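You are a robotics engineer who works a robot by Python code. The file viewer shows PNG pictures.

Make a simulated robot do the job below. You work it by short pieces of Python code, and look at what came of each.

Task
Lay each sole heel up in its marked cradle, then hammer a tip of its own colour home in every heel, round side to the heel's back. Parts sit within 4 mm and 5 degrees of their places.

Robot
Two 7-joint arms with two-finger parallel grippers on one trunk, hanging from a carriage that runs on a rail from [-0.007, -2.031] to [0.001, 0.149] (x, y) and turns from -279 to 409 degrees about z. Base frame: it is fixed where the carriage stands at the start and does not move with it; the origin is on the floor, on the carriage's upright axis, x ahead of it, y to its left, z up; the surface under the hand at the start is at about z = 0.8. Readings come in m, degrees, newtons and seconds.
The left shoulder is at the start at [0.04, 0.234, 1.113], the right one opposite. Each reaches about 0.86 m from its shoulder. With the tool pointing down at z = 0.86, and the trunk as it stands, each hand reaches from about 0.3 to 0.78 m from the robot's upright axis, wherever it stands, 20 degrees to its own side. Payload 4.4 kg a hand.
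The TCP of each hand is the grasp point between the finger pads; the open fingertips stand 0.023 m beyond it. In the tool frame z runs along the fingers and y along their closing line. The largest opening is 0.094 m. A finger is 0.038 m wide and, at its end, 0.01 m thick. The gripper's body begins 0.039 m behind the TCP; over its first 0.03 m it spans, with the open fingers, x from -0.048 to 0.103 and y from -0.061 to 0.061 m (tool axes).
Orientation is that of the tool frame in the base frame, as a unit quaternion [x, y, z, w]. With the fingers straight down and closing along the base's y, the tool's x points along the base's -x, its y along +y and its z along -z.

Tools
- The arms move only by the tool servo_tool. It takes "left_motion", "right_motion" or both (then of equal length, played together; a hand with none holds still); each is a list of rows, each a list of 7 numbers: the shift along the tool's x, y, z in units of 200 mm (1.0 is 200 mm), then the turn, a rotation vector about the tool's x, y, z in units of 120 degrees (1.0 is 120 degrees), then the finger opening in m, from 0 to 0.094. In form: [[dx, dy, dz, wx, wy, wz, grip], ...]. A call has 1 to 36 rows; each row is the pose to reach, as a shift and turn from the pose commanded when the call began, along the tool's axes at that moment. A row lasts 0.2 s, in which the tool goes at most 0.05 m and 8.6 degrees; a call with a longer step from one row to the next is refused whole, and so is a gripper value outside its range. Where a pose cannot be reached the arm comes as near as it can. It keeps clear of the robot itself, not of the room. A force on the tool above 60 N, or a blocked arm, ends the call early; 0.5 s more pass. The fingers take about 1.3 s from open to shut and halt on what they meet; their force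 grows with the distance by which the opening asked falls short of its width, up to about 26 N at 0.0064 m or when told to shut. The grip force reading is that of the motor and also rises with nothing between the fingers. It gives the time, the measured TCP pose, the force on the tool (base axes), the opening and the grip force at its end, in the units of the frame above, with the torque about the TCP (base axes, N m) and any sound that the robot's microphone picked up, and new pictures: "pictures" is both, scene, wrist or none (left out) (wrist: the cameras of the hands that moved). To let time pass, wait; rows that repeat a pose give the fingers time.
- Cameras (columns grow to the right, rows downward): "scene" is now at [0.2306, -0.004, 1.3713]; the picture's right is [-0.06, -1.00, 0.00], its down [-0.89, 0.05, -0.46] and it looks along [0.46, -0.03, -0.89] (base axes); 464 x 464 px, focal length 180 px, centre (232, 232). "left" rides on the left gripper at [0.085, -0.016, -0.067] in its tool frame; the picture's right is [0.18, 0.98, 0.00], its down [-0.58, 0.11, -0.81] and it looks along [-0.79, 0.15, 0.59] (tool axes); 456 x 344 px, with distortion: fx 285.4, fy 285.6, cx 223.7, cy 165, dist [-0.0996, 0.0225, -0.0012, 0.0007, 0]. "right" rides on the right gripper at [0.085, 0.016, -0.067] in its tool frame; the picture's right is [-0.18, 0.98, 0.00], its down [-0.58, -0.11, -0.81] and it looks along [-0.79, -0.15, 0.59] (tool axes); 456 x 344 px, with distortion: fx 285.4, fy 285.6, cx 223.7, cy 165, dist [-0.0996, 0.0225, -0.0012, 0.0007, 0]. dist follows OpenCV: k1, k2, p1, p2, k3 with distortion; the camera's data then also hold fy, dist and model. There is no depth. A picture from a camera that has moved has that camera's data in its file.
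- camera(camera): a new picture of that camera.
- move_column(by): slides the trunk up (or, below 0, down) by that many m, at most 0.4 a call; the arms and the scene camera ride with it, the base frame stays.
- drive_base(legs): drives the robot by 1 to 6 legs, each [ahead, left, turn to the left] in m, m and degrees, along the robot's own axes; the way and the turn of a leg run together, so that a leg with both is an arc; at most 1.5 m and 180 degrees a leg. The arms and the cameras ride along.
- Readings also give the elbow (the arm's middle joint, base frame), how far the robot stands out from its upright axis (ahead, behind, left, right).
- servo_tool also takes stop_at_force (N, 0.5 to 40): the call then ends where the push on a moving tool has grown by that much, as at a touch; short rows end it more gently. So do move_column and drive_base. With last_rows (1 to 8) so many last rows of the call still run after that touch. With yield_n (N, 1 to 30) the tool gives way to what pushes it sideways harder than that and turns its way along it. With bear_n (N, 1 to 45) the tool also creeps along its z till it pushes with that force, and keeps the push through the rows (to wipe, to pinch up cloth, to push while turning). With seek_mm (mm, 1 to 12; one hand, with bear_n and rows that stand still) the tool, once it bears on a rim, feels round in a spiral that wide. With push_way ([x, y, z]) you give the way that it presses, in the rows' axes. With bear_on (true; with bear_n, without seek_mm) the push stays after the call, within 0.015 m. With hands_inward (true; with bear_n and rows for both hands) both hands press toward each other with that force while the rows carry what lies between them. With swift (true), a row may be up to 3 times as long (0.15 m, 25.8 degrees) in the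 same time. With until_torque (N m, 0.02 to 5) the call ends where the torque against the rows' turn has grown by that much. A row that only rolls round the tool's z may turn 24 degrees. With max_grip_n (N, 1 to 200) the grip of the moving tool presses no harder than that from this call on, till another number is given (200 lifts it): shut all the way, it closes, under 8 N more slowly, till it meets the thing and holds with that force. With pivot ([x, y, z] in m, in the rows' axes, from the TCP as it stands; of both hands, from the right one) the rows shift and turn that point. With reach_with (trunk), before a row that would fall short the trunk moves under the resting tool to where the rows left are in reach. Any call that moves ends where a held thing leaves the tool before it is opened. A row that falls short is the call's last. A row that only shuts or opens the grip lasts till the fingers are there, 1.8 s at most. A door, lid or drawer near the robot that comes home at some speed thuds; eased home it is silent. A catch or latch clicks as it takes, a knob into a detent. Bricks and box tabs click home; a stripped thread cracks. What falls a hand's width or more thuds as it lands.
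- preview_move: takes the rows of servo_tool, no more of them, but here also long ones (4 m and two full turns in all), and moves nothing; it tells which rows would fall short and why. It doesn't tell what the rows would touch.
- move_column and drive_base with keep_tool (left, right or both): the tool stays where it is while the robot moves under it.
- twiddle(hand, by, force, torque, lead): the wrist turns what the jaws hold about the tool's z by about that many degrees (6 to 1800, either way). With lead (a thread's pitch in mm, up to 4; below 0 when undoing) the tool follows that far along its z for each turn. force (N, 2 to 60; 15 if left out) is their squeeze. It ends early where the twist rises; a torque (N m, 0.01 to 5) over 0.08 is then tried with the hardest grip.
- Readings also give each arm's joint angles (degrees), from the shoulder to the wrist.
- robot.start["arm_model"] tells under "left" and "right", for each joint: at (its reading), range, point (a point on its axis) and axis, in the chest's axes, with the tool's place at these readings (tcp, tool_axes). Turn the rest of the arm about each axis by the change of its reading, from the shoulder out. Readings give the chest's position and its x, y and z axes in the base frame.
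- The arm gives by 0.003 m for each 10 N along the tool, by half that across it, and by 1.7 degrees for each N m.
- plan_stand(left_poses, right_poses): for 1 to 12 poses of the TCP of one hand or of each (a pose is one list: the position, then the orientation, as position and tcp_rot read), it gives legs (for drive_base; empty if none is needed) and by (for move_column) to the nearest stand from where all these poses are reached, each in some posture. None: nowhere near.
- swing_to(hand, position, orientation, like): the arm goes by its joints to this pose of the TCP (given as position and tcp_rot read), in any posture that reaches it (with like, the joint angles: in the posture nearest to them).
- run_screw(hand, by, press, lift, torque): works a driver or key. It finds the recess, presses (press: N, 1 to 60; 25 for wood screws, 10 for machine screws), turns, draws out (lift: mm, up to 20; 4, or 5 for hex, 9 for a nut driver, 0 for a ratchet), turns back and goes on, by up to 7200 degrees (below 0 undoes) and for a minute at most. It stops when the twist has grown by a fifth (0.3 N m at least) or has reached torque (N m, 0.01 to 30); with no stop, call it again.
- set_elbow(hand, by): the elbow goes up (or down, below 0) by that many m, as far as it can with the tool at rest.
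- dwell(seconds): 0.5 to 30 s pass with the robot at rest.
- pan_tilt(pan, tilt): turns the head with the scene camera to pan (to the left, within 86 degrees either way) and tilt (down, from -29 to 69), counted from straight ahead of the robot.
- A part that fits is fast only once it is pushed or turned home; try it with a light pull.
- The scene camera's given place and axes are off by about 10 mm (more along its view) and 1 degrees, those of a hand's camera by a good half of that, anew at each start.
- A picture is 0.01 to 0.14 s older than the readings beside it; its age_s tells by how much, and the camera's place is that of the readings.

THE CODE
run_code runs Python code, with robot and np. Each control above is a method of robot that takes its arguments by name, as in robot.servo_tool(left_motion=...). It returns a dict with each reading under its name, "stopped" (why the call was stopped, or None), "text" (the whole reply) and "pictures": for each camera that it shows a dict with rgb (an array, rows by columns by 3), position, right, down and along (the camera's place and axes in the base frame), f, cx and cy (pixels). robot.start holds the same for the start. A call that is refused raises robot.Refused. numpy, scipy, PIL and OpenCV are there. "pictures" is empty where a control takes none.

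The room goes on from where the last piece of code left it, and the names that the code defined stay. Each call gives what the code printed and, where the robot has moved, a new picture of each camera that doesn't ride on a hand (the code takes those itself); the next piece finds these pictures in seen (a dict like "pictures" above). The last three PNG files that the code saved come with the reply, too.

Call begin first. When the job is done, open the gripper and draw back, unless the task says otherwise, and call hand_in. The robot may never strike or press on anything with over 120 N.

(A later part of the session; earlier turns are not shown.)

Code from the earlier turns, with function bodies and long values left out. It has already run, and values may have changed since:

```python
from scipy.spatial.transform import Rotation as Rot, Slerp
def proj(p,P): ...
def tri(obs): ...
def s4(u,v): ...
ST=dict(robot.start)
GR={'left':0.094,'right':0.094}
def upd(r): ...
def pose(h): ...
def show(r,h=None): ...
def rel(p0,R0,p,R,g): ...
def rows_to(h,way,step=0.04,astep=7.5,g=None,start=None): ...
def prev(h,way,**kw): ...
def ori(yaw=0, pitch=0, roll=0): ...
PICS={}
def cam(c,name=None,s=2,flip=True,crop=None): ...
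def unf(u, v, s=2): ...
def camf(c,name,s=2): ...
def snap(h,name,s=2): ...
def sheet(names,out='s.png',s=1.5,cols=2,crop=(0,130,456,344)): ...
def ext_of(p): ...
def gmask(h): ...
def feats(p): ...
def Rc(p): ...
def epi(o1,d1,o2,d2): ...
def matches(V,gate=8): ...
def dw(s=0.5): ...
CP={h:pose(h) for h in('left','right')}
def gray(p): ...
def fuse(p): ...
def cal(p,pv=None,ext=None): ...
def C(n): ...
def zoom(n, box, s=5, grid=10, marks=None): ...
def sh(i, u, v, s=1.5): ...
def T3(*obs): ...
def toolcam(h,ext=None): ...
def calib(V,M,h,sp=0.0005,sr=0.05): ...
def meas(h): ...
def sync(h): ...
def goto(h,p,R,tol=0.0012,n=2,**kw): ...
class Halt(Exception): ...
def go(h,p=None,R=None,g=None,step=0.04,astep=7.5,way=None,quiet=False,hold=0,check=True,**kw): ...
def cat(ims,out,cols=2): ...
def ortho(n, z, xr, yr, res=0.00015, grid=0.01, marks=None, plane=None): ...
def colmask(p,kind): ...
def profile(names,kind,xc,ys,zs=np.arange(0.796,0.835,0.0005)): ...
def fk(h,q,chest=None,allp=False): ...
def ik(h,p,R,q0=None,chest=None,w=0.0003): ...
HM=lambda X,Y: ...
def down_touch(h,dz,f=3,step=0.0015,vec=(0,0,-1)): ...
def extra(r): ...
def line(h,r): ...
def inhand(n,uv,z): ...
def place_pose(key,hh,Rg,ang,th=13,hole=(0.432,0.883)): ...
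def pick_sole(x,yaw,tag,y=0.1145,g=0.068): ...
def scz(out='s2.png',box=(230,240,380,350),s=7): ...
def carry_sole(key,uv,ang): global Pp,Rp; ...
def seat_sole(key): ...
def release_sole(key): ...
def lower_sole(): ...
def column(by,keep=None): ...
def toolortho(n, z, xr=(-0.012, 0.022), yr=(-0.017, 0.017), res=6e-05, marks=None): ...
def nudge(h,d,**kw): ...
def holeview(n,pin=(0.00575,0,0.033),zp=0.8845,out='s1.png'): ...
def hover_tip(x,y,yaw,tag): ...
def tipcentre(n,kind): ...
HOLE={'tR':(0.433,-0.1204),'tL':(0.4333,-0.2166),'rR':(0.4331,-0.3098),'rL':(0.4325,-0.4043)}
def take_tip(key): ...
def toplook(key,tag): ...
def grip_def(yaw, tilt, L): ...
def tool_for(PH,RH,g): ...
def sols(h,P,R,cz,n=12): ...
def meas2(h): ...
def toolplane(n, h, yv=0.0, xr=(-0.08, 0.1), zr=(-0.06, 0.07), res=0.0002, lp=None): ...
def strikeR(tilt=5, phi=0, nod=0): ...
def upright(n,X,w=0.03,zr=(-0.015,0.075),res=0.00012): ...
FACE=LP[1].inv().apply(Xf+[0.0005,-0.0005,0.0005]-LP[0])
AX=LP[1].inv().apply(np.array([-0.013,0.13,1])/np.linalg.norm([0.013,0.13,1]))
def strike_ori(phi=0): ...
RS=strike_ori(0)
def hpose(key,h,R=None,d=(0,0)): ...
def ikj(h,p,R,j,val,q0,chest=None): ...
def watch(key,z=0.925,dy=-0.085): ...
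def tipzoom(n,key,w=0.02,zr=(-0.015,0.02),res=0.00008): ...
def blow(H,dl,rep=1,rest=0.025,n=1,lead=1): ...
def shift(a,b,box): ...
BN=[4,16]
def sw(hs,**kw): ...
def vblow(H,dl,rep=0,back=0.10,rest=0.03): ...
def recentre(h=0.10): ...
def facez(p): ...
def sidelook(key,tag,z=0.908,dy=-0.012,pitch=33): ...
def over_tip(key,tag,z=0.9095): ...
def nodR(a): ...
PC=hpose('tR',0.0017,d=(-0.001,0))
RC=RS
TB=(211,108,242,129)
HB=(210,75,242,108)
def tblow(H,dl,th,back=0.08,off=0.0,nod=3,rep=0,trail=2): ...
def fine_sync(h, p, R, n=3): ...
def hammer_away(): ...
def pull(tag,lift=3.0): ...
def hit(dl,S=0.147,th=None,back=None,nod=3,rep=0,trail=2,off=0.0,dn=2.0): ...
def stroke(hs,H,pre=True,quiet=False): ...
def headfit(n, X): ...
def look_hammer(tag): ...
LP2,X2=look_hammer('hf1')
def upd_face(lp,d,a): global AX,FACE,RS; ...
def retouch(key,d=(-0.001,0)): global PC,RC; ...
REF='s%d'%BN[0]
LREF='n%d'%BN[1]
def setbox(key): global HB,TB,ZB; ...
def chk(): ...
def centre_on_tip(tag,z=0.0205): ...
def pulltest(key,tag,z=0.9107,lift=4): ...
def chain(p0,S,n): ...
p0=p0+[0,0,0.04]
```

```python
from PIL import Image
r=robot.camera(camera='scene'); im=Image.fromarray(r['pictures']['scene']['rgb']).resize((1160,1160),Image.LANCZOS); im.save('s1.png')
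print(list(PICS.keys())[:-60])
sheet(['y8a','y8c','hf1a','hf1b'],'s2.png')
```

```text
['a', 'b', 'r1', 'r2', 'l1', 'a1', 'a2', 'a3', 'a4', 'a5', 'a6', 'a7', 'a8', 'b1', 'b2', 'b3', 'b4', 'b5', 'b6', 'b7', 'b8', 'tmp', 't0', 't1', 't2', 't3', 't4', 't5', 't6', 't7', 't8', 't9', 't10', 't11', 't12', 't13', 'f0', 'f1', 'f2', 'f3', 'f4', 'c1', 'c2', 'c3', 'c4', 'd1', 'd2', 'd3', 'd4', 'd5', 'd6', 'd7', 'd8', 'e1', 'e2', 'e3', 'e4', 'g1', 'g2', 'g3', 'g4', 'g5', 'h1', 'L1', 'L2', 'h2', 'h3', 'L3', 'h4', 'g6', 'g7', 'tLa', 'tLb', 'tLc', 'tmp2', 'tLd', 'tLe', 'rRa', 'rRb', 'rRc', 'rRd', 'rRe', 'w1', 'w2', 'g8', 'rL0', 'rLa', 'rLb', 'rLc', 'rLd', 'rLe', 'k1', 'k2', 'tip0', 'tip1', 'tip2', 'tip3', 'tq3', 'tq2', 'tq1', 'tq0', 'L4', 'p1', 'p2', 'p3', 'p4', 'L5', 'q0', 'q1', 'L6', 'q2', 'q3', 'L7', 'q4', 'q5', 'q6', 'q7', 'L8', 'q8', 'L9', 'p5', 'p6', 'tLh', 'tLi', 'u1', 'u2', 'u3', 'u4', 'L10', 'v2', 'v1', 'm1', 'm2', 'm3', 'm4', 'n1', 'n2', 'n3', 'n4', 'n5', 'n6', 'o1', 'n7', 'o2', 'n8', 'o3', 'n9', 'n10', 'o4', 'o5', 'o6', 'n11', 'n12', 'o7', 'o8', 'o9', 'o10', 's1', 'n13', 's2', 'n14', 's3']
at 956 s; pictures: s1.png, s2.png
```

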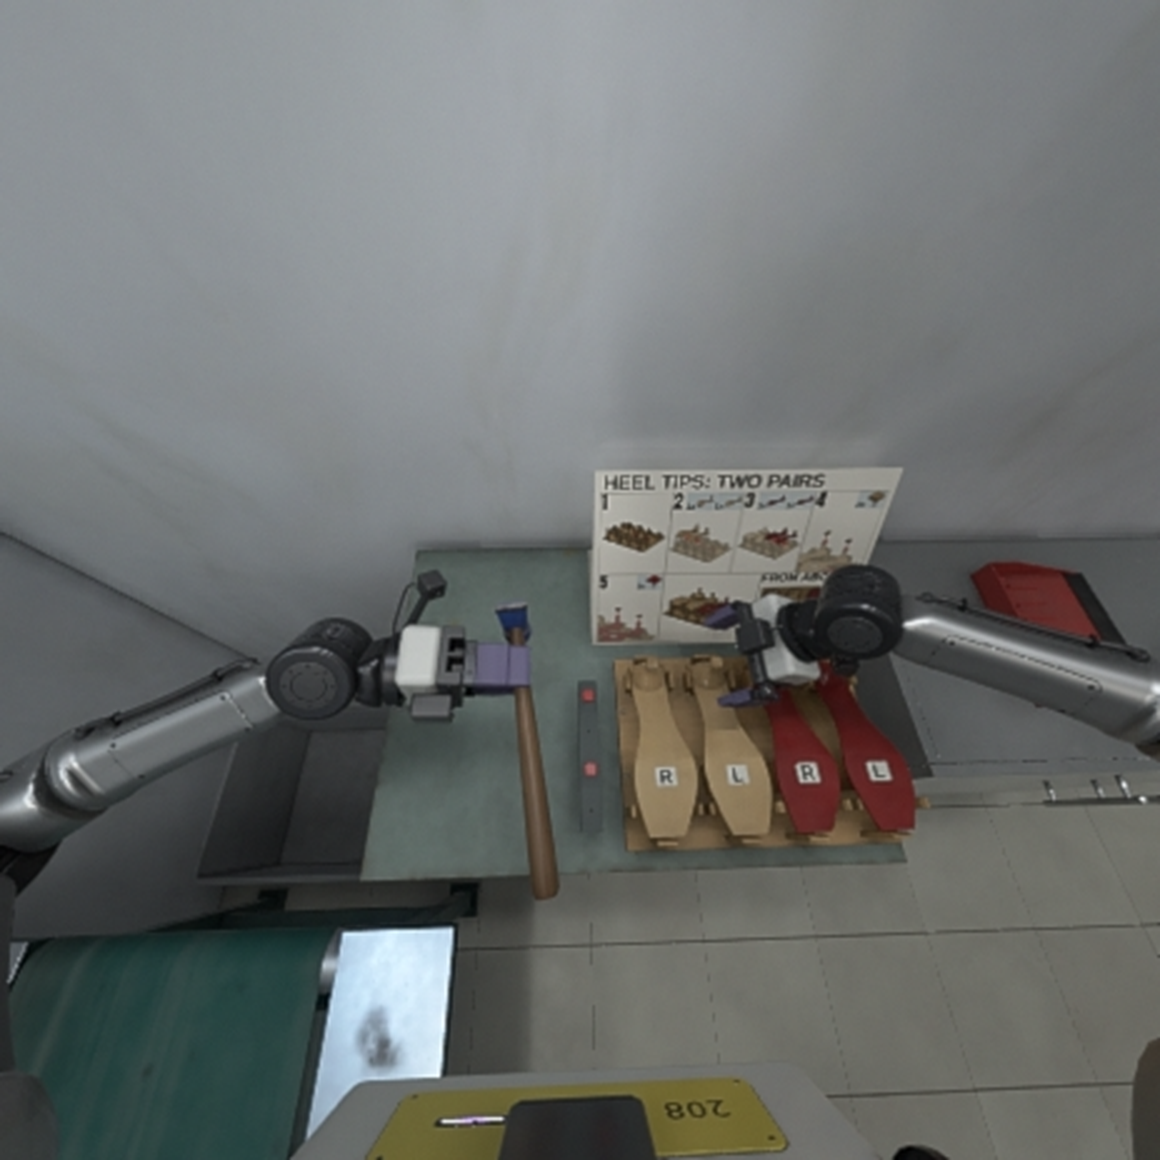

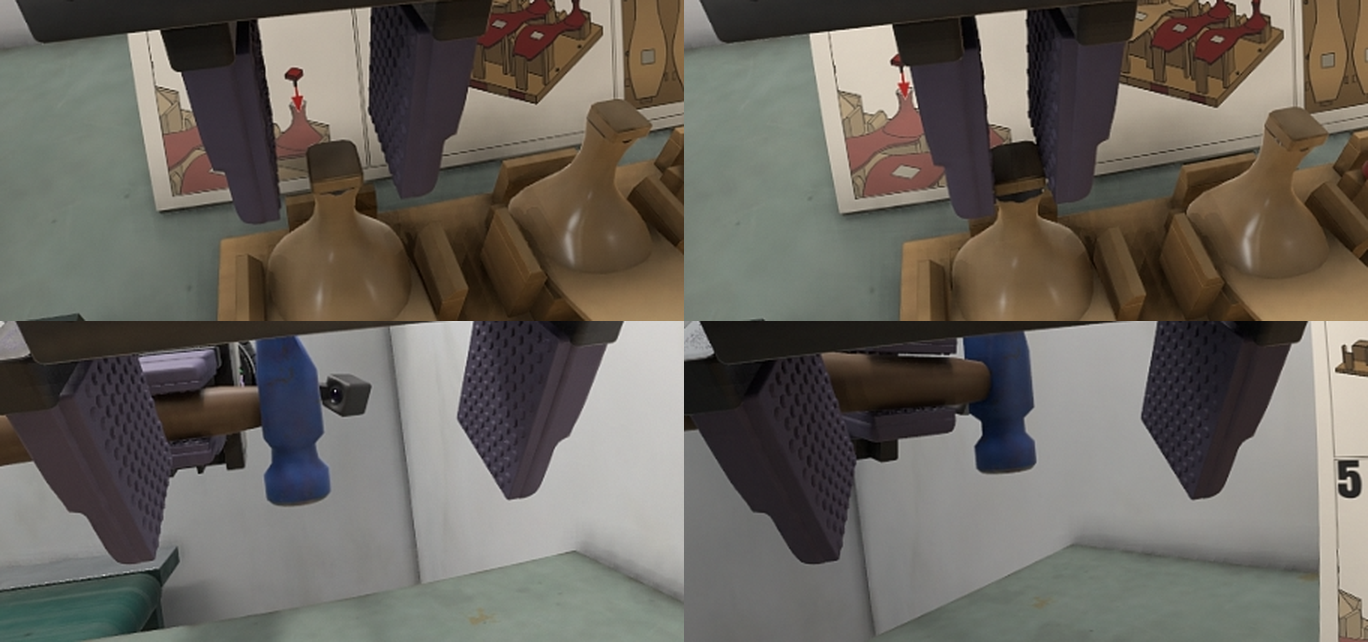

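```python
go('right',[0.38,-0.27,1.0],ori(90,30),quiet=True)
def tchain(h,pa,Ra,pb,Rb,n=6,g=None):
    go(h,pa,Ra,quiet=True,hold=1); qa=np.array(ST[h+'_joint angles'])
    go(h,pb,Rb,quiet=True,hold=1); qb=np.array(ST[h+'_joint angles'])
    a,b=CP[h]; g=GR[h]
    rows=[rel(a,b,np.array(pa),Ra,g),rel(a,b,np.array(pb),Rb,g)]*n
    t0=ST['time']; r=upd(robot.servo_tool(**{h+'_motion':rows},swift=True))
    print('rows time',0.4*n,'dt',round(r['time']-t0,2),'dq',(qb-qa).round(1),'q',qa.round(),r['stopped'],extra(r),r['chest position'])
R=ori(90,30)
for S in (0.03,0.10,0.146):
    tchain('right',[0.38,-0.27,1.0],R,[0.38,-0.27,1.0+S],R)
```

```text
rows time 2.4000000000000004 dt 2.9 dq [ 2.3  1.1  2.3  2.1  2.3 -3.   1.7] q [ 69.  74. -88. 125.  96. -56. -46.] None [] [0.0005, 0.0004, 1.2595]
rows time 2.4000000000000004 dt 3.6 dq [ 12.8   2.1   4.3   3.3  10.9 -10.7   4.1] q [ 68.  74. -87. 126.  96. -56. -46.] None [] [0.0005, 0.0001, 1.2618]
rows time 2.4000000000000004 dt 2.9 dq [ 12.1   1.8  13.    3.6  14.5 -16.8   7. ] q [ 71.  74. -90. 125.  97. -56. -47.] None [] [-0.0011, -0.0014, 1.2669]
at 973 s; pictures: scene
```

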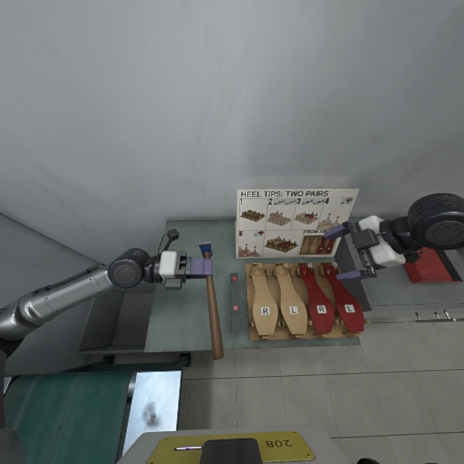

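```python
P=[0.38,-0.27,1.06]
for a in (18,25.5):
    tchain('right',P,R,P,R*Rot.from_euler('z',a,degrees=True),n=9)
tchain('right',P,R,P,R*Rot.from_euler('y',25.5,degrees=True),n=9)
tchain('right',P,R,P,R*Rot.from_euler('x',25.5,degrees=True),n=9)
q0=np.array(ST['left_joint angles']); ch=(np.array(ST['chest position']),0)
qq=q0
for z in (1.086,1.05,1.0,0.94,0.90):
    qq,e1,e2=ik('left',np.array([0.375,0.06,z]),RS,qq,ch); print(z,qq.round(1),e1,e2)
qq=q0
for y in (0.02,-0.03,-0.08,-0.1):
    qq,e1,e2=ik('left',np.array([0.375,y,1.086]),RS,qq,ch)
for z in (1.086,1.05,1.0,0.94,0.90):
    qq,e1,e2=ik('left',np.array([0.375,-0.11,z]),RS,qq,ch); print(z,qq.round(1),e1,e2)
```

```text
rows time 3.6 dt 4.1 dq [-0.1 -0.2  0.2 -0.6  0.4 -0.3 17.8] q [ 71.  76. -81. 129. 100. -62. -43.] None [] [0.0008, 0.0011, 1.2696]
rows time 3.6 dt 4.1 dq [-0.1 -0.1  0.3 -0.2  0.1 -0.3 25.4] q [ 70.  76. -80. 128. 100. -62. -43.] None [] [0.0004, -0.0004, 1.2667]
rows time 3.6 dt 4.8 dq [  7.1  -9.4  -4.2   3.7 -16.7 -22.5  18.6] q [ 71.  76. -81. 128. 101. -62. -43.] None [] [-0.0006, -0.0003, 1.2635]
rows time 3.6 dt 7.5 dq [ -5.4   6.4  -0.5  11.5 -34.8  17.1  22.9] q [ 69.  76. -79. 129. 100. -63. -43.] None [] [-0.0009, -0.0005, 1.2637]
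1.086 [  42.7   51.   -61.5  127.8  111.3  -29.4 -141.4] 1.5710496449540575e-05 3.4435997194402287e-05
1.05 [  37.8   49.8  -61.2  124.7  112.9  -30.  -148.6] 3.3635600803787294e-05 7.647027997011775e-05
1.0 [  31.5   47.6  -60.1  119.5  115.5  -31.6 -158.6] 4.490588260500927e-05 0.00010473996299512725
0.94 [  24.9   44.1  -58.4  111.9  118.7  -34.6 -170.1] 4.965932902463271e-05 0.00011553839826702354
0.9 [  14.1   36.9  -46.3  106.   111.5  -44.3 -172. ] 0.00018677750205889723 0.00046646881374713916
1.086 [  47.5   23.8  -69.1  119.2   70.2  -29.8 -104.9] 8.714678896761316e-06 2.0845661032523466e-05
1.05 [  45.5   24.4  -71.9  116.3   73.1  -26.1 -111.7] 3.916218061095262e-05 9.88594718429549e-05
1.0 [  42.3   24.6  -74.8  111.3   80.6  -22.  -124.4] 9.128859052721694e-05 0.00023859715665330326
0.94 [  34.9   22.8  -72.4  103.9   92.5  -23.2 -144.6] 0.00013642687344459436 0.00035945542685349396
0.9 [  29.6   20.8  -69.2   98.    99.1  -25.9 -157.4] 7.750096676410884e-05 0.0001984554484522663
at 1005 s; pictures: scene
```

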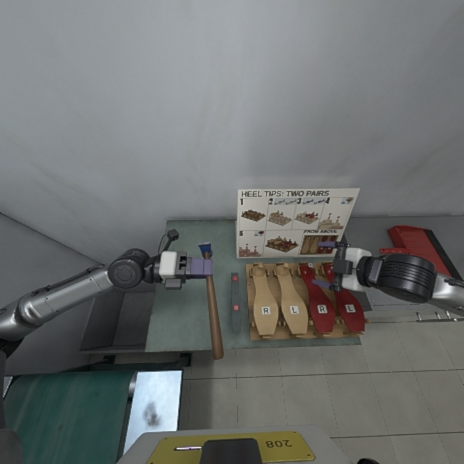

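```python
def jac(h,q,ch):
    P0,R0=fk(h,q,ch); J=[]
    for i in range(7):
        qq=np.array(q,float); qq[i]+=0.01; P,R_=fk(h,qq,ch); J.append(np.r_[(P-P0),(R_*R0.inv()).as_rotvec()]/0.01)
    return np.array(J).T
def dqs(h,q,ch,nod):
    v=np.r_[0,0,-0.147,0,np.radians(nod),0]; return np.linalg.pinv(jac(h,q,ch))@v
Pt=hpose('tR',0.02); print(Pt)
for cz in (1.0,1.13,1.26,1.4):
  for by in (0,-0.15,-0.3,-0.45):
    ch=(np.array([0,by,cz]),0); qq=np.array([34.9,22.8,-72.4,103.9,92.5,-23.2,-144.6])
    for j3 in (-90,-70,-50,-30,-10):
        q,e=ikj('left',Pt,RS,2,j3,qq,ch)
        if e>2e-3: continue
        qq=q; pts=fk('left',q,ch,allp=True)
        d0=dqs('left',q,ch,0); d1=dqs('left',q,ch,12); d2=dqs('left',q,ch,24)
        print(cz,by,q.round().astype(int).tolist(),'el',pts[3].round(2),'max',abs(d0).max().round(),abs(d1).max().round(),abs(d2).max().round(),d1.round().astype(int).tolist())
```

```text
50, 133, 99, -39, -108] el [0.28 0.33 0.85] max 21.0 20.0 19.0 [-20, 3, -7, -2, 1, 6, -14]
1.0 -0.15 [40, 31, -30, 133, 92, -59, -106] el [0.27 0.26 0.76] max 23.0 22.0 22.0 [-22, 3, -4, -2, 0, 5, -13]
1.0 -0.15 [30, 5, -10, 133, 83, -90, -107] el [0.25 0.11 0.69] max 25.0 24.0 24.0 [-24, 2, -1, -2, -1, 3, -14]
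1.0 -0.3 [88, 77, -90, 130, 162, -37, -168] el [0.16 0.29 1.  ] max 26.0 17.0 16.0 [-17, -1, -9, -2, 3, 2, -16]
1.0 -0.3 [70, 76, -70, 130, 155, -39, -161] el [0.16 0.29 0.97] max 25.0 17.0 15.0 [-17, -1, -9, -2, 2, 2, -15]
1.0 -0.3 [53, 73, -50, 130, 147, -42, -153] el [0.16 0.29 0.94] max 24.0 18.0 16.0 [-18, 0, -8, -2, 1, 3, -14]
1.0 -0.3 [37, 67, -30, 130, 136, -48, -143] el [0.16 0.27 0.89] max 23.0 21.0 18.0 [-21, 0, -5, -2, 0, 2, -14]
1.0 -0.3 [26, 51, -10, 130, 122, -62, -128] el [0.17 0.22 0.8 ] max 25.0 23.0 22.0 [-23, -1, -1, -2, -3, 0, -12]
1.0 -0.45 [88, 91, -90, 116, 168, -65, -178] el [0.07 0.16 1.  ] max 24.0 13.0 13.0 [-12, -2, -13, -2, 0, 2, -13]
1.0 -0.45 [68, 91, -70, 116, 168, -65, -178] el [0.07 0.16 1.  ] max 24.0 12.0 12.0 [-12, -2, -12, -2, -1, 2, -12]
1.0 -0.45 [48, 91, -50, 116, 168, -64, -178] el [0.07 0.16 1.  ] max 24.0 12.0 12.0 [-12, -2, -12, -2, -2, 2, -11]
1.0 -0.45 [27, 91, -30, 116, 169, -64, -179] el [0.07 0.16 1.01] max 22.0 11.0 11.0 [-11, -4, -11, -2, -4, 2, -8]
1.0 -0.45 [5, 94, -10, 116, 172, -64, -182] el [0.07 0.16 1.02] max 12.0 15.0 21.0 [-14, -14, 0, -2, -15, 0, 5]
1.13 0 [67, 27, -90, 119, 54, -12, -78] el [0.36 0.37 0.99] max 14.0 17.0 20.0 [-8, 0, -15, -11, 3, 17, -6]
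1.13 0 [49, 24, -70, 120, 69, -29, -103] el [0.31 0.36 0.91] max 24.0 19.0 21.0 [-10, 3, -11, -11, 14, 14, -19]
1.13 0 [31, 14, -50, 120, 69, -50, -115] el [0.25 0.3  0.83] max 25.0 16.0 14.0 [-13, 4, -4, -11, 10, 10, -16]
1.13 0 [15, -5, -30, 120, 62, -76, -128] el [0.16 0.18 0.78] max 23.0 14.0 14.0 [-14, 5, 0, -11, 6, 8, -14]
1.13 -0.15 [67, 51, -90, 128, 132, -13, -157] el [0.28 0.36 1.03] max 30.0 29.0 29.0 [-29, -4, 10, -12, 5, -9, -17]
1.13 -0.15 [50, 49, -70, 128, 109, -24, -137] el [0.25 0.35 0.97] max 31.0 25.0 21.0 [-21, -4, 2, -12, 14, -3, -25]
1.13 -0.15 [34, 43, -50, 128, 98, -38, -131] el [0.22 0.32 0.9 ] max 30.0 21.0 15.0 [-16, -2, -4, -12, 10, 1, -21]
1.13 -0.15 [20, 29, -30, 128, 90, -58, -129] el [0.18 0.25 0.83] max 28.0 18.0 15.0 [-16, 0, -3, -12, 5, 3, -18]
1.13 -0.15 [11, 5, -10, 128, 80, -87, -131] el [0.14 0.11 0.77] max 27.0 16.0 16.0 [-16, 1, -1, -12, 1, 4, -16]
1.13 -0.3 [67, 73, -90, 125, 163, -35, -190] el [0.17 0.28 1.08] max 25.0 16.0 14.0 [-16, -7, -5, -12, 5, -2, -14]
1.13 -0.3 [50, 72, -70, 125, 153, -37, -181] el [0.15 0.28 1.05] max 23.0 14.0 13.0 [-14, -7, -7, -12, 2, -2, -12]
1.13 -0.3 [33, 69, -50, 125, 143, -41, -171] el [0.14 0.28 1.01] max 21.0 12.0 13.0 [-12, -7, -7, -12, 0, -3, -10]
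1.13 -0.3 [18, 62, -30, 125, 131, -48, -160] el [0.13 0.26 0.96] max 21.0 12.0 13.0 [-12, -6, -7, -12, -1, -4, -11]
1.13 -0.3 [8, 45, -10, 125, 116, -65, -147] el [0.11 0.2  0.87] max 23.0 13.0 13.0 [-13, -5, -6, -12, -2, -3, -13]
1.13 -0.45 [67, 86, -90, 111, 169, -61, -199] el [0.09 0.16 1.11] max 23.0 11.0 12.0 [-11, -9, -10, -11, 2, 0, -10]
1.13 -0.45 [48, 86, -70, 111, 167, -62, -197] el [0.09 0.16 1.1 ] max 19.0 11.0 12.0 [-10, -10, -9, -11, -2, -1, -6]
1.13 -0.45 [29, 85, -50, 111, 165, -62, -195] el [0.08 0.16 1.09] max 15.0 11.0 12.0 [-8, -11, -8, -11, -7, -2, -2]
1.13 -0.45 [12, 83, -30, 111, 162, -63, -192] el [0.08 0.15 1.08] max 13.0 15.0 17.0 [-3, -15, -9, -11, -13, -4, 4]
1.13 -0.45 [-3, 76, -10, 111, 153, -66, -183] el [0.07 0.15 1.03] max 15.0 19.0 24.0 [7, -14, -19, -11, -13, -6, 3]
1.26 0 [51, 25, -90, 107, 100, -8, -141] el [0.31 0.37 1.04] max 65.0 63.0 62.0 [-51, -4, 45, -20, 36, -39, -63]
1.26 0 [35, 23, -70, 107, 86, -25, -137] el [0.25 0.35 0.97] max 46.0 39.0 39.0 [-12, -3, 0, -20, 34, 1, -39]
1.26 0 [19, 14, -50, 107, 78, -45, -142] el [0.18 0.3  0.92] max 32.0 23.0 21.0 [-8, -1, -1, -20, 18, 4, -23]
1.26 0 [6, -2, -30, 107, 68, -67, -150] el [0.11 0.21 0.89] max 26.0 20.0 21.0 [-6, 1, 2, -20, 10, 5, -15]
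1.26 -0.15 [51, 47, -90, 115, 151, -17, -193] el [0.26 0.34 1.08] max 23.0 21.0 21.0 [-21, -7, 8, -20, 5, -13, -10]
1.26 -0.15 [35, 45, -70, 115, 122, -26, -168] el [0.21 0.33 1.03] max 29.0 20.0 21.0 [-18, -9, 7, -20, 13, -12, -20]
1.26 -0.15 [20, 39, -50, 115, 105, -39, -158] el [0.17 0.3  0.98] max 30.0 21.0 21.0 [-11, -7, 0, -20, 13, -6, -21]
1.26 -0.15 [8, 26, -30, 115, 93, -58, -154] el [0.11 0.23 0.92] max 28.0 20.0 21.0 [-7, -4, -2, -20, 8, -1, -17]
1.26 -0.15 [0, 5, -10, 115, 80, -83, -155] el [0.07 0.11 0.89] max 26.0 20.0 21.0 [-6, 0, 0, -20, 2, 3, -15]
1.26 -0.3 [51, 65, -90, 112, 166, -37, -209] el [0.18 0.26 1.14] max 19.0 20.0 21.0 [-12, -11, -3, -20, 5, -8, -8]
1.26 -0.3 [35, 64, -70, 112, 153, -40, -198] el [0.16 0.26 1.11] max 19.0 20.0 21.0 [-9, -11, -4, -20, 2, -8, -7]
1.26 -0.3 [20, 60, -50, 112, 140, -45, -187] el [0.13 0.25 1.07] max 19.0 20.0 21.0 [-6, -11, -6, -20, 1, -8, -7]
1.26 -0.3 [7, 51, -30, 112, 125, -55, -175] el [0.1  0.22 1.02] max 20.0 20.0 21.0 [-3, -10, -7, -20, 0, -7, -9]
1.26 -0.3 [-1, 35, -10, 112, 110, -72, -165] el [0.07 0.15 0.95] max 23.0 20.0 21.0 [-3, -6, -7, -20, -1, -4, -12]
1.26 -0.45 [51, 76, -90, 99, 171, -61, -216] el [0.13 0.14 1.19] max 19.0 20.0 21.0 [-10, -14, -6, -20, 3, -5, -5]
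1.26 -0.45 [34, 76, -70, 99, 165, -62, -211] el [0.12 0.14 1.17] max 19.0 20.0 21.0 [-6, -14, -6, -20, -3, -5, -2]
1.26 -0.45 [19, 73, -50, 99, 158, -64, -205] el [0.1  0.14 1.14] max 19.0 20.0 21.0 [-1, -15, -8, -20, -8, -7, 1]
1.26 -0.45 [5, 68, -30, 99, 149, -68, -197] el [0.08 0.13 1.11] max 19.0 20.0 21.0 [5, -15, -11, -20, -10, -8, 1]
1.26 -0.45 [-4, 56, -10, 99, 135, -76, -186] el [0.06 0.09 1.05] max 19.0 20.0 21.0 [6, -10, -14, -20, -7, -7, -4]
1.4 0 [39, 19, -90, 84, 158, -18, -211] el [0.27 0.33 1.12] max 29.0 30.0 31.0 [-14, -10, 7, -30, 3, -22, -6]
1.4 0 [26, 17, -70, 84, 118, -28, -183] el [0.21 0.32 1.08] max 35.0 30.0 31.0 [-14, -12, 14, -30, 15, -20, -25]
1.4 0 [14, 10, -50, 84, 96, -43, -176] el [0.15 0.28 1.04] max 37.0 30.0 31.0 [-4, -9, 6, -30, 18, -9, -26]
1.4 0 [4, -1, -30, 84, 79, -60, -177] el [0.09 0.21 1.03] max 31.0 30.0 31.0 [2, -4, 4, -30, 12, -1, -19]
1.4 0 [-2, -17, -10, 84, 63, -78, -183] el [0.06 0.12 1.04] max 29.0 30.0 31.0 [5, 1, 6, -30, 7, 5, -14]
1.4 -0.15 [39, 38, -90, 92, 166, -28, -220] el [0.24 0.29 1.16] max 29.0 30.0 30.0 [-11, -12, 2, -30, 4, -18, -4]
1.4 -0.15 [26, 36, -70, 92, 138, -34, -199] el [0.19 0.28 1.12] max 29.0 30.0 30.0 [-9, -13, 4, -30, 8, -17, -12]
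1.4 -0.15 [13, 30, -50, 92, 116, -45, -186] el [0.14 0.25 1.08] max 29.0 30.0 30.0 [-4, -12, 2, -30, 10, -12, -16]
1.4 -0.15 [3, 20, -30, 92, 99, -61, -180] el [0.09 0.2  1.04] max 29.0 30.0 30.0 [1, -8, -1, -30, 8, -6, -16]
1.4 -0.15 [-2, 4, -10, 92, 82, -80, -180] el [0.05 0.1  1.02] max 29.0 30.0 31.0 [3, -2, 0, -30, 3, 1, -14]
1.4 -0.3 [39, 53, -90, 89, 171, -46, -226] el [0.2  0.22 1.21] max 29.0 30.0 31.0 [-8, -16, -2, -30, 4, -14, -2]
1.4 -0.3 [26, 52, -70, 89, 154, -48, -213] el [0.16 0.21 1.17] max 29.0 30.0 31.0 [-4, -15, -3, -30, 2, -14, -4]
1.4 -0.3 [14, 47, -50, 89, 138, -54, -202] el [0.12 0.19 1.14] max 29.0 30.0 31.0 [1, -14, -5, -30, 1, -13, -7]
1.4 -0.3 [4, 38, -30, 89, 121, -64, -193] el [0.09 0.15 1.1 ] max 29.0 30.0 31.0 [4, -11, -6, -30, 1, -10, -10]
1.4 -0.3 [-2, 25, -10, 89, 104, -80, -186] el [0.06 0.08 1.06] max 29.0 30.0 31.0 [5, -6, -6, -30, -1, -5, -13]
1.4 -0.45 [39, 61, -90, 75, 173, -67, -229] el [0.17 0.1  1.24] max 31.0 32.0 33.0 [-7, -20, -4, -32, 2, -13, 0]
1.4 -0.45 [27, 60, -70, 75, 162, -69, -222] el [0.14 0.09 1.22] max 31.0 32.0 33.0 [-1, -19, -5, -32, -2, -13, 0]
1.4 -0.45 [15, 57, -50, 75, 150, -72, -214] el [0.12 0.08 1.19] max 31.0 32.0 33.0 [5, -18, -8, -32, -6, -13, -2]
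1.4 -0.45 [6, 50, -30, 75, 136, -78, -206] el [0.09 0.06 1.15] max 31.0 32.0 33.0 [10, -15, -10, -32, -7, -12, -5]
1.4 -0.45 [0, 39, -10, 75, 120, -88, -198] el [0.07 0.02 1.11] max 31.0 32.0 33.0 [11, -9, -11, -32, -7, -8, -10]
at 1005 s; pictures: none, as the robot has not moved
```

```python
go('right',[0.41,-0.21,0.985],ori(90,30),quiet=True)
go('left',[0.36,0.07,1.02],RS,quiet=True,step=0.02)
lp,X=look_hammer('hf2'); print(lp[0],X)
snap('left','n33'); sheet(['hf2a','hf2b','n33','n32'],'s2.png',crop=(0,60,456,344))
```

```text
hf2b view dir [0.6762 0.7367 0.    ] height 0.019368410162274752 dist 0.21966966484166206
hf2a view dir [0.0306 0.9995 0.    ] height 0.03803224724343146 dist 0.2038194040343945
[0.3472 0.0798 1.0004] [0.405  0.0705 0.9522]
at 1016 s; pictures: scene, s1.png, s2.png
```

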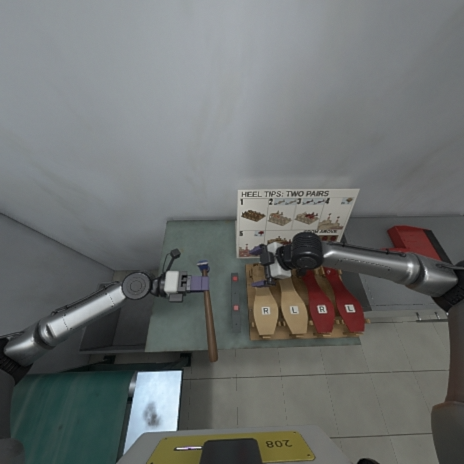

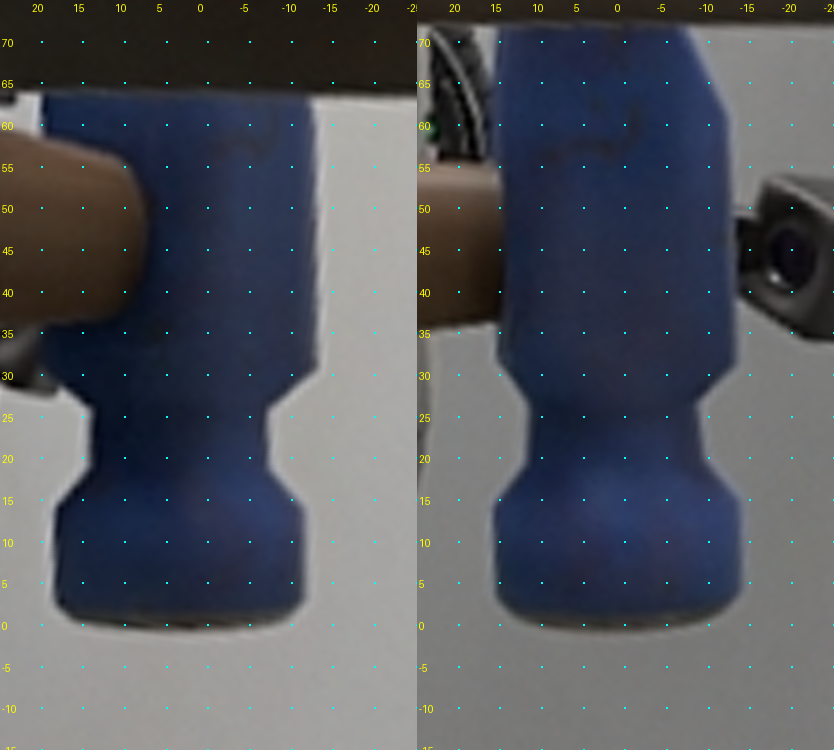

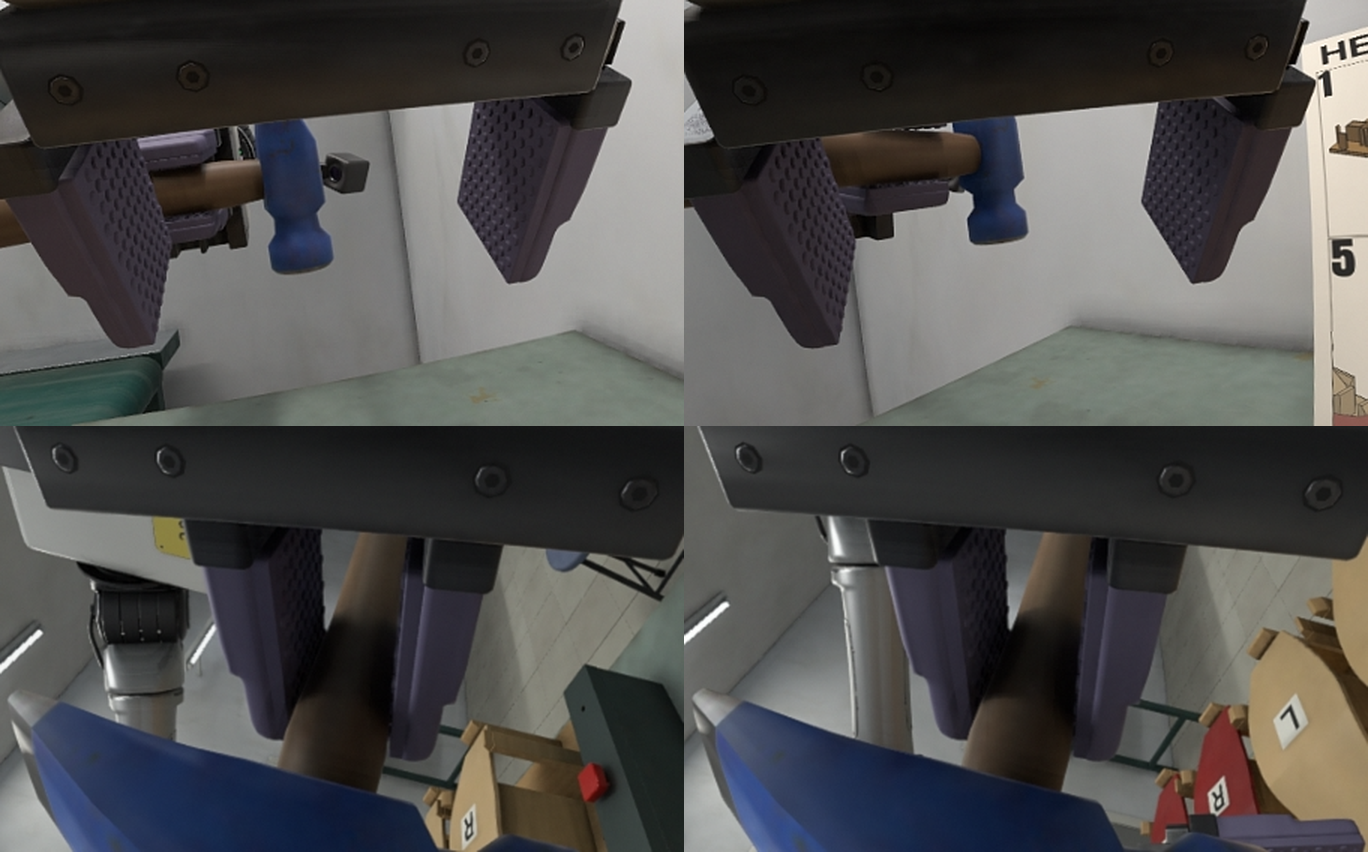

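```python
upd_face(lp,(-0.6,4.2,0),(-0.006,0.003))
go('right',[0.38,-0.22,1.06],ori(70,20),quiet=True)
go('left',[0.35,0.08,1.06],RS,quiet=True,step=0.02)
r=upd(robot.pan_tilt(pan=-60,tilt=45)); Image.fromarray(r['pictures']['scene']['rgb']).resize((928,928),Image.LANCZOS).save('s1.png')
r=upd(robot.pan_tilt(pan=0,tilt=62)); print(r['text'])
```

```text
[ 0.0562 -0.0475  0.0143] [ 0.0135  0.9815 -0.1908] [ 0.0027 -0.9816 -0.1908]
time: 1022.5
left_position: [0.3493, 0.0792, 1.0581]
left_tcp_rot: [0.77, -0.005, 0.007, 0.637]
left_ft_force: [0.0, 0.2, -4.5]
left_moment: [0.02, 0.16, -0.03]
left_grip_width: 0.0225
left_grip_force: 26.1
left_joint angles: [34.5, 54.4, -59.2, 129.9, 113.4, -29.0, -149.3]
left_elbow: [0.19, 0.5248, 1.0789]
right_position: [0.3817, -0.2207, 1.0598]
right_tcp_rot: [-0.565, 0.807, 0.1, 0.142]
right_ft_force: [-0.9, -0.3, 0.3]
right_moment: [-0.03, -0.01, 0.01]
right_grip_width: 0.0941
right_grip_force: 0.1
right_joint angles: [76.1, 66.2, -85.1, 135.0, 81.0, -68.4, -1.4]
right_elbow: [0.2159, -0.5651, 1.2233]
trunk travel left (down, up): [-0.403, 0.367]
robot x, y, heading: [-0.0039, 0.0063, 0.0]
stands out: [0.465, 0.094, 0.6, 0.631]
chest position: [-0.0006, -0.0003, 1.267]
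chest axes: [[1.0, 0.0, -0.0002], [0.0, 1.0, 0.0], [0.0002, 0.0, 1.0]]
head pan, tilt: [-0.1, 61.9]
at 1023 s; pictures: scene, s1.png
```

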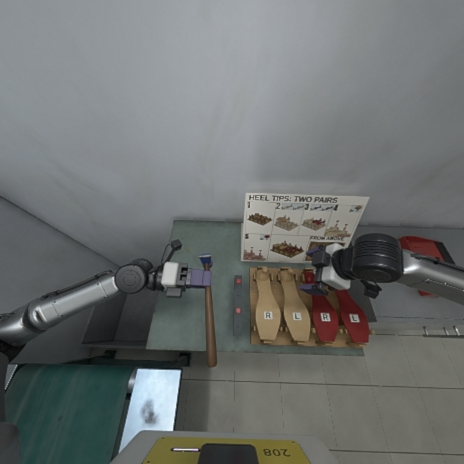

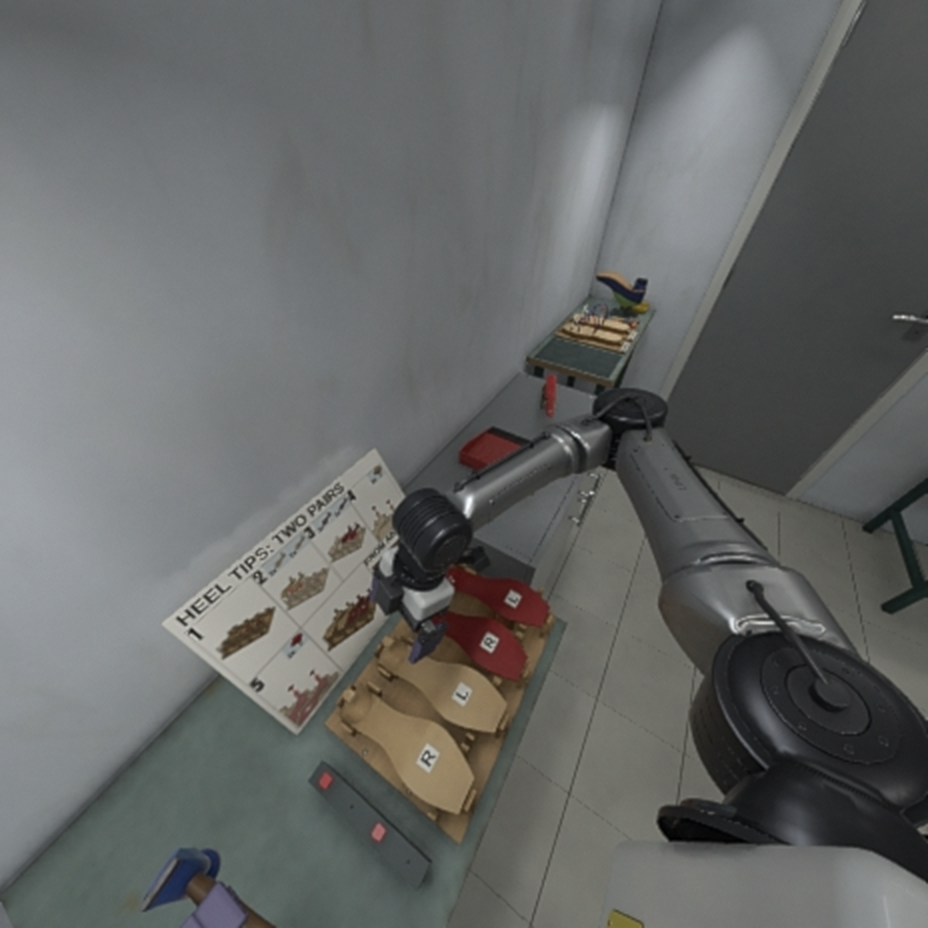

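```python
def spose(F0,s,k):
    R=Rot.from_euler('y',-k*s,degrees=True)*RS; return F0+[0,0,s]-R.apply(FACE),R
F0=np.array([*HOLE['tR'],0.890])
for cz in (1.04,1.10,1.16):
  for by in (-0.2,-0.27,-0.34):
    ch=(np.array([0,by,cz]),0); qq=np.array([34,43,-50,128,98,-38,-131.])
    for j3 in (-60,-45,-30):
        q,e=ikj('left',*spose(F0,0,80),2,j3,qq,ch); qq=q
        out=[]
        qs={0:q}
        for seq in ([0.04,0.08,0.12,0.16,0.2,0.24],[-0.03,-0.06]):
            a=q
            for s in seq: a,e1,e2=ik('left',*spose(F0,s,80),a,ch); qs[s]=a
        el=fk('left',qs[-0.03],ch,allp=True)[3]
        print(cz,by,q.round().astype(int).tolist(),'el',el.round(2),'dq',(qs[0.12]-qs[-0.03]).round().astype(int).tolist(),'top',qs[0.24].round().astype(int).tolist(),'j7',qs[-0.06][6].round())
```

```text
1.04 -0.2 [53, 57, -60, 132, 118, -31, -135] el [0.23 0.33 0.9 ] dq [19, 1, 5, 5, -4, -2, 15] top [82, 53, -51, 132, 117, -38, -117] j7 -141.0
1.04 -0.2 [41, 51, -45, 132, 109, -40, -128] el [0.21 0.31 0.85] dq [18, 0, 5, 5, -2, -2, 15] top [72, 47, -37, 132, 110, -48, -111] j7 -134.0
1.04 -0.2 [30, 42, -30, 132, 102, -53, -123] el [0.2  0.27 0.79] dq [19, -1, 4, 5, -1, -3, 14] top [65, 37, -25, 132, 103, -59, -106] j7 -129.0
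1.04 -0.27 [52, 69, -60, 131, 141, -35, -157] el [0.18 0.3  0.94] dq [17, 2, 6, 5, -2, -1, 13] top [81, 66, -50, 130, 138, -41, -137] j7 -162.0
1.04 -0.27 [40, 65, -45, 131, 132, -40, -149] el [0.17 0.29 0.91] dq [17, 1, 6, 5, -1, -1, 13] top [71, 62, -37, 130, 131, -46, -130] j7 -154.0
1.04 -0.27 [29, 58, -30, 131, 123, -47, -140] el [0.16 0.27 0.86] dq [18, 1, 5, 5, 0, -1, 13] top [63, 55, -26, 130, 123, -53, -122] j7 -145.0
1.04 -0.34 [51, 79, -60, 126, 156, -44, -173] el [0.13 0.25 0.97] dq [21, 4, 1, 5, 3, 0, 9] top [76, 76, -46, 126, 153, -49, -152] j7 -172.0
1.04 -0.34 [38, 76, -45, 126, 151, -46, -168] el [0.13 0.25 0.96] dq [14, 3, 9, 5, 1, -1, 11] top [66, 73, -34, 126, 148, -51, -147] j7 -171.0
1.04 -0.34 [26, 72, -30, 126, 144, -49, -161] el [0.12 0.24 0.93] dq [15, 3, 7, 5, 2, 0, 10] top [59, 69, -24, 126, 142, -55, -141] j7 -164.0
1.1 -0.2 [44, 55, -60, 129, 118, -31, -145] el [0.21 0.32 0.93] dq [18, 3, 3, 10, -7, 1, 18] top [73, 56, -52, 136, 113, -34, -121] j7 -152.0
1.1 -0.2 [32, 50, -45, 129, 109, -40, -138] el [0.19 0.3  0.88] dq [16, 2, 4, 10, -5, 0, 17] top [62, 48, -37, 136, 106, -45, -116] j7 -145.0
1.1 -0.2 [22, 40, -30, 129, 101, -53, -133] el [0.16 0.26 0.83] dq [16, 1, 4, 10, -3, -1, 16] top [53, 38, -24, 136, 100, -58, -112] j7 -140.0
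1.1 -0.27 [43, 67, -60, 127, 140, -35, -166] el [0.17 0.29 0.97] dq [15, 5, 6, 9, -2, 2, 13] top [71, 69, -50, 134, 137, -37, -145] j7 -170.0
1.1 -0.27 [31, 63, -45, 127, 131, -40, -158] el [0.16 0.28 0.94] dq [15, 4, 6, 9, -1, 2, 12] top [60, 64, -36, 134, 129, -43, -137] j7 -162.0
1.1 -0.27 [21, 56, -30, 127, 121, -48, -149] el [0.14 0.26 0.89] dq [15, 4, 5, 9, 0, 2, 13] top [51, 57, -24, 134, 121, -50, -129] j7 -154.0
1.1 -0.34 [42, 76, -60, 123, 155, -44, -181] el [0.12 0.24 0.97] dq [15, 8, 4, 9, 6, 4, 5] top [51, 76, -29, 130, 148, -48, -156] j7 -172.0
1.1 -0.34 [30, 74, -45, 123, 149, -46, -175] el [0.12 0.24 0.97] dq [15, 8, 4, 9, 6, 4, 5] top [51, 76, -29, 130, 148, -48, -156] j7 -172.0
1.1 -0.34 [18, 69, -30, 123, 141, -50, -168] el [0.11 0.23 0.95] dq [10, 6, 9, 9, 4, 3, 7] top [45, 72, -20, 130, 143, -51, -151] j7 -170.0
1.16 -0.2 [36, 53, -60, 124, 120, -31, -156] el [0.19 0.31 0.96] dq [16, 5, 1, 14, -9, 4, 18] top [64, 57, -54, 138, 110, -31, -128] j7 -163.0
1.16 -0.2 [25, 48, -45, 124, 110, -41, -149] el [0.17 0.29 0.91] dq [14, 4, 4, 14, -7, 2, 17] top [51, 50, -38, 138, 102, -43, -123] j7 -155.0
1.16 -0.2 [15, 38, -30, 124, 101, -54, -144] el [0.14 0.25 0.87] dq [13, 2, 4, 14, -5, 0, 16] top [42, 38, -24, 138, 97, -57, -120] j7 -150.0
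1.16 -0.27 [36, 64, -60, 122, 139, -36, -175] el [0.15 0.28 0.98] dq [19, 9, -3, 13, 3, 7, 7] top [61, 70, -51, 136, 136, -34, -154] j7 -172.0
1.16 -0.27 [24, 60, -45, 122, 129, -42, -166] el [0.14 0.27 0.97] dq [11, 7, 6, 13, -2, 4, 11] top [49, 65, -36, 136, 127, -40, -146] j7 -170.0
1.16 -0.27 [14, 52, -30, 122, 119, -50, -158] el [0.12 0.24 0.92] dq [11, 6, 6, 13, -1, 4, 12] top [39, 57, -22, 136, 119, -49, -138] j7 -162.0
1.16 -0.34 [35, 73, -60, 118, 153, -44, -188] el [0.1  0.21 0.97] dq [8, 11, 6, 13, 7, 7, 3] top [30, 73, -17, 131, 142, -49, -161] j7 -172.0
1.16 -0.34 [23, 70, -45, 118, 146, -47, -182] el [0.1  0.21 0.97] dq [8, 11, 6, 13, 7, 7, 3] top [30, 73, -17, 131, 142, -49, -161] j7 -172.0
1.16 -0.34 [12, 64, -30, 118, 137, -52, -174] el [0.1  0.21 0.97] dq [8, 11, 6, 13, 7, 7, 3] top [30, 73, -17, 131, 142, -49, -161] j7 -172.0
at 1023 s; pictures: none, as the robot has not moved
```

```python
r=upd(robot.drive_base(legs=[[0,-0.26,0]])); print(r['text'])
for h in CP: CP[h]=pose(h)
```

```text
time: 1024.8
left_position: [0.3484, -0.189, 1.0586]
left_tcp_rot: [0.77, -0.009, 0.006, 0.638]
left_ft_force: [0.0, -0.2, -5.5]
left_moment: [0.04, 0.17, 0.0]
left_grip_width: 0.0225
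left_grip_force: 26.0
left_joint angles: [34.5, 54.4, -59.2, 129.9, 113.4, -29.0, -149.3]
left_elbow: [0.1916, 0.2571, 1.0785]
right_position: [0.3784, -0.4896, 1.0606]
right_tcp_rot: [-0.562, 0.809, 0.098, 0.143]
right_ft_force: [0.8, -0.1, 0.3]
right_moment: [-0.02, 0.02, 0.0]
right_grip_width: 0.0941
right_grip_force: 0.0
right_joint angles: [76.1, 66.2, -85.1, 135.0, 81.0, -68.4, -1.4]
right_elbow: [0.2108, -0.8295, 1.2227]
trunk travel left (down, up): [-0.404, 0.366]
robot x, y, heading: [-0.0004, -0.2654, -0.4]
stands out: [0.465, 0.094, 0.6, 0.631]
chest position: [-0.0008, -0.2646, 1.2668]
chest axes: [[1.0, -0.0066, -0.0002], [0.0066, 1.0, -0.0003], [0.0002, 0.0003, 1.0]]
head pan, tilt: [-0.1, 61.9]
at 1025 s; pictures: scene
```

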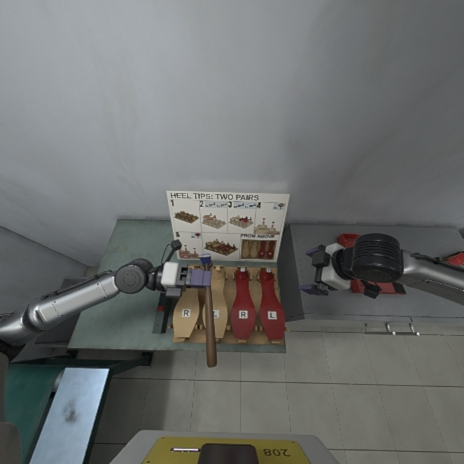

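```python
go('left',[0.375,-0.11,1.03],RS,quiet=True,step=0.02)
go('right',[0.42,-0.40,1.0],ori(70,25),quiet=True)
column(-0.165,'both'); print(ST['left_elbow'],ST['right_elbow'])
```

```text
[-0.0008, -0.2643, 1.0989] []
left p [ 0.3768 -0.1131  1.0318] F [-1.1, -0.5, -4.6] M [0.05, 0.2, 0.04] w 0.0225 gf 26.4 j [38, 62, -36, 132, 128, -44, -139] stop  
right p [ 0.4207 -0.3993  0.9997] F [0.3, -0.3, -0.3] M [0.02, -0.04, 0.0] w 0.0941 gf 0.1 j [87, 50, -78, 128, 92, -74, 8] stop  
[0.182, 0.2889, 0.9673] [0.297, -0.7743, 1.0946]
at 1030 s; pictures: scene
```

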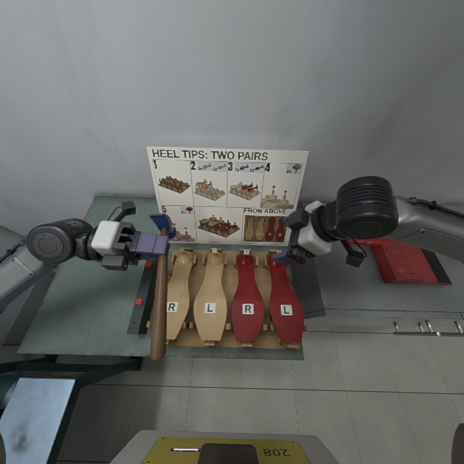

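```python
print(REF,LREF,BN,PICS['s20']['tp2'] if 'tp2' in PICS['s20'] else PICS['s20']['tp'])
go('right',[0.42,-0.30,0.985],ori(90,30),quiet=True)
watch('tR'); dw(); snap('right','w10'); line('right',ST)
ims=[]
for n in ('s20','w10'):
    ims.append(upright(n,np.array([*HOLE['tR'],0.884]),0.02,(-0.02,0.015),0.00006))
    ims.append(ortho(n,0.8895,(0.433-0.02,0.433+0.02),(-0.1204-0.018,-0.1204+0.018),0.00006,grid=0.005))
cat(ims,'s1.png',2); sheet(['s20','w10'],'s2.png')
```

```text
s19 n31 [20, 32] [ 0.4205 -0.2029  0.9254]
right p [ 0.4206 -0.2055  0.9268] F [0.7, 0.2, -0.5] M [0.0, 0.02, 0.0] w 0.0941 gf 0.0 j [78, 21, -84, 113, 81, -66, 0] stop  
s20 view dir [0.1216 0.9926 0.    ] height 0.060064727617892166 dist 0.19393892602482446
w10 view dir [0.119  0.9929 0.    ] height 0.06127496928210596 dist 0.1959083941888976
at 1035 s; pictures: scene, s1.png, s2.png
```

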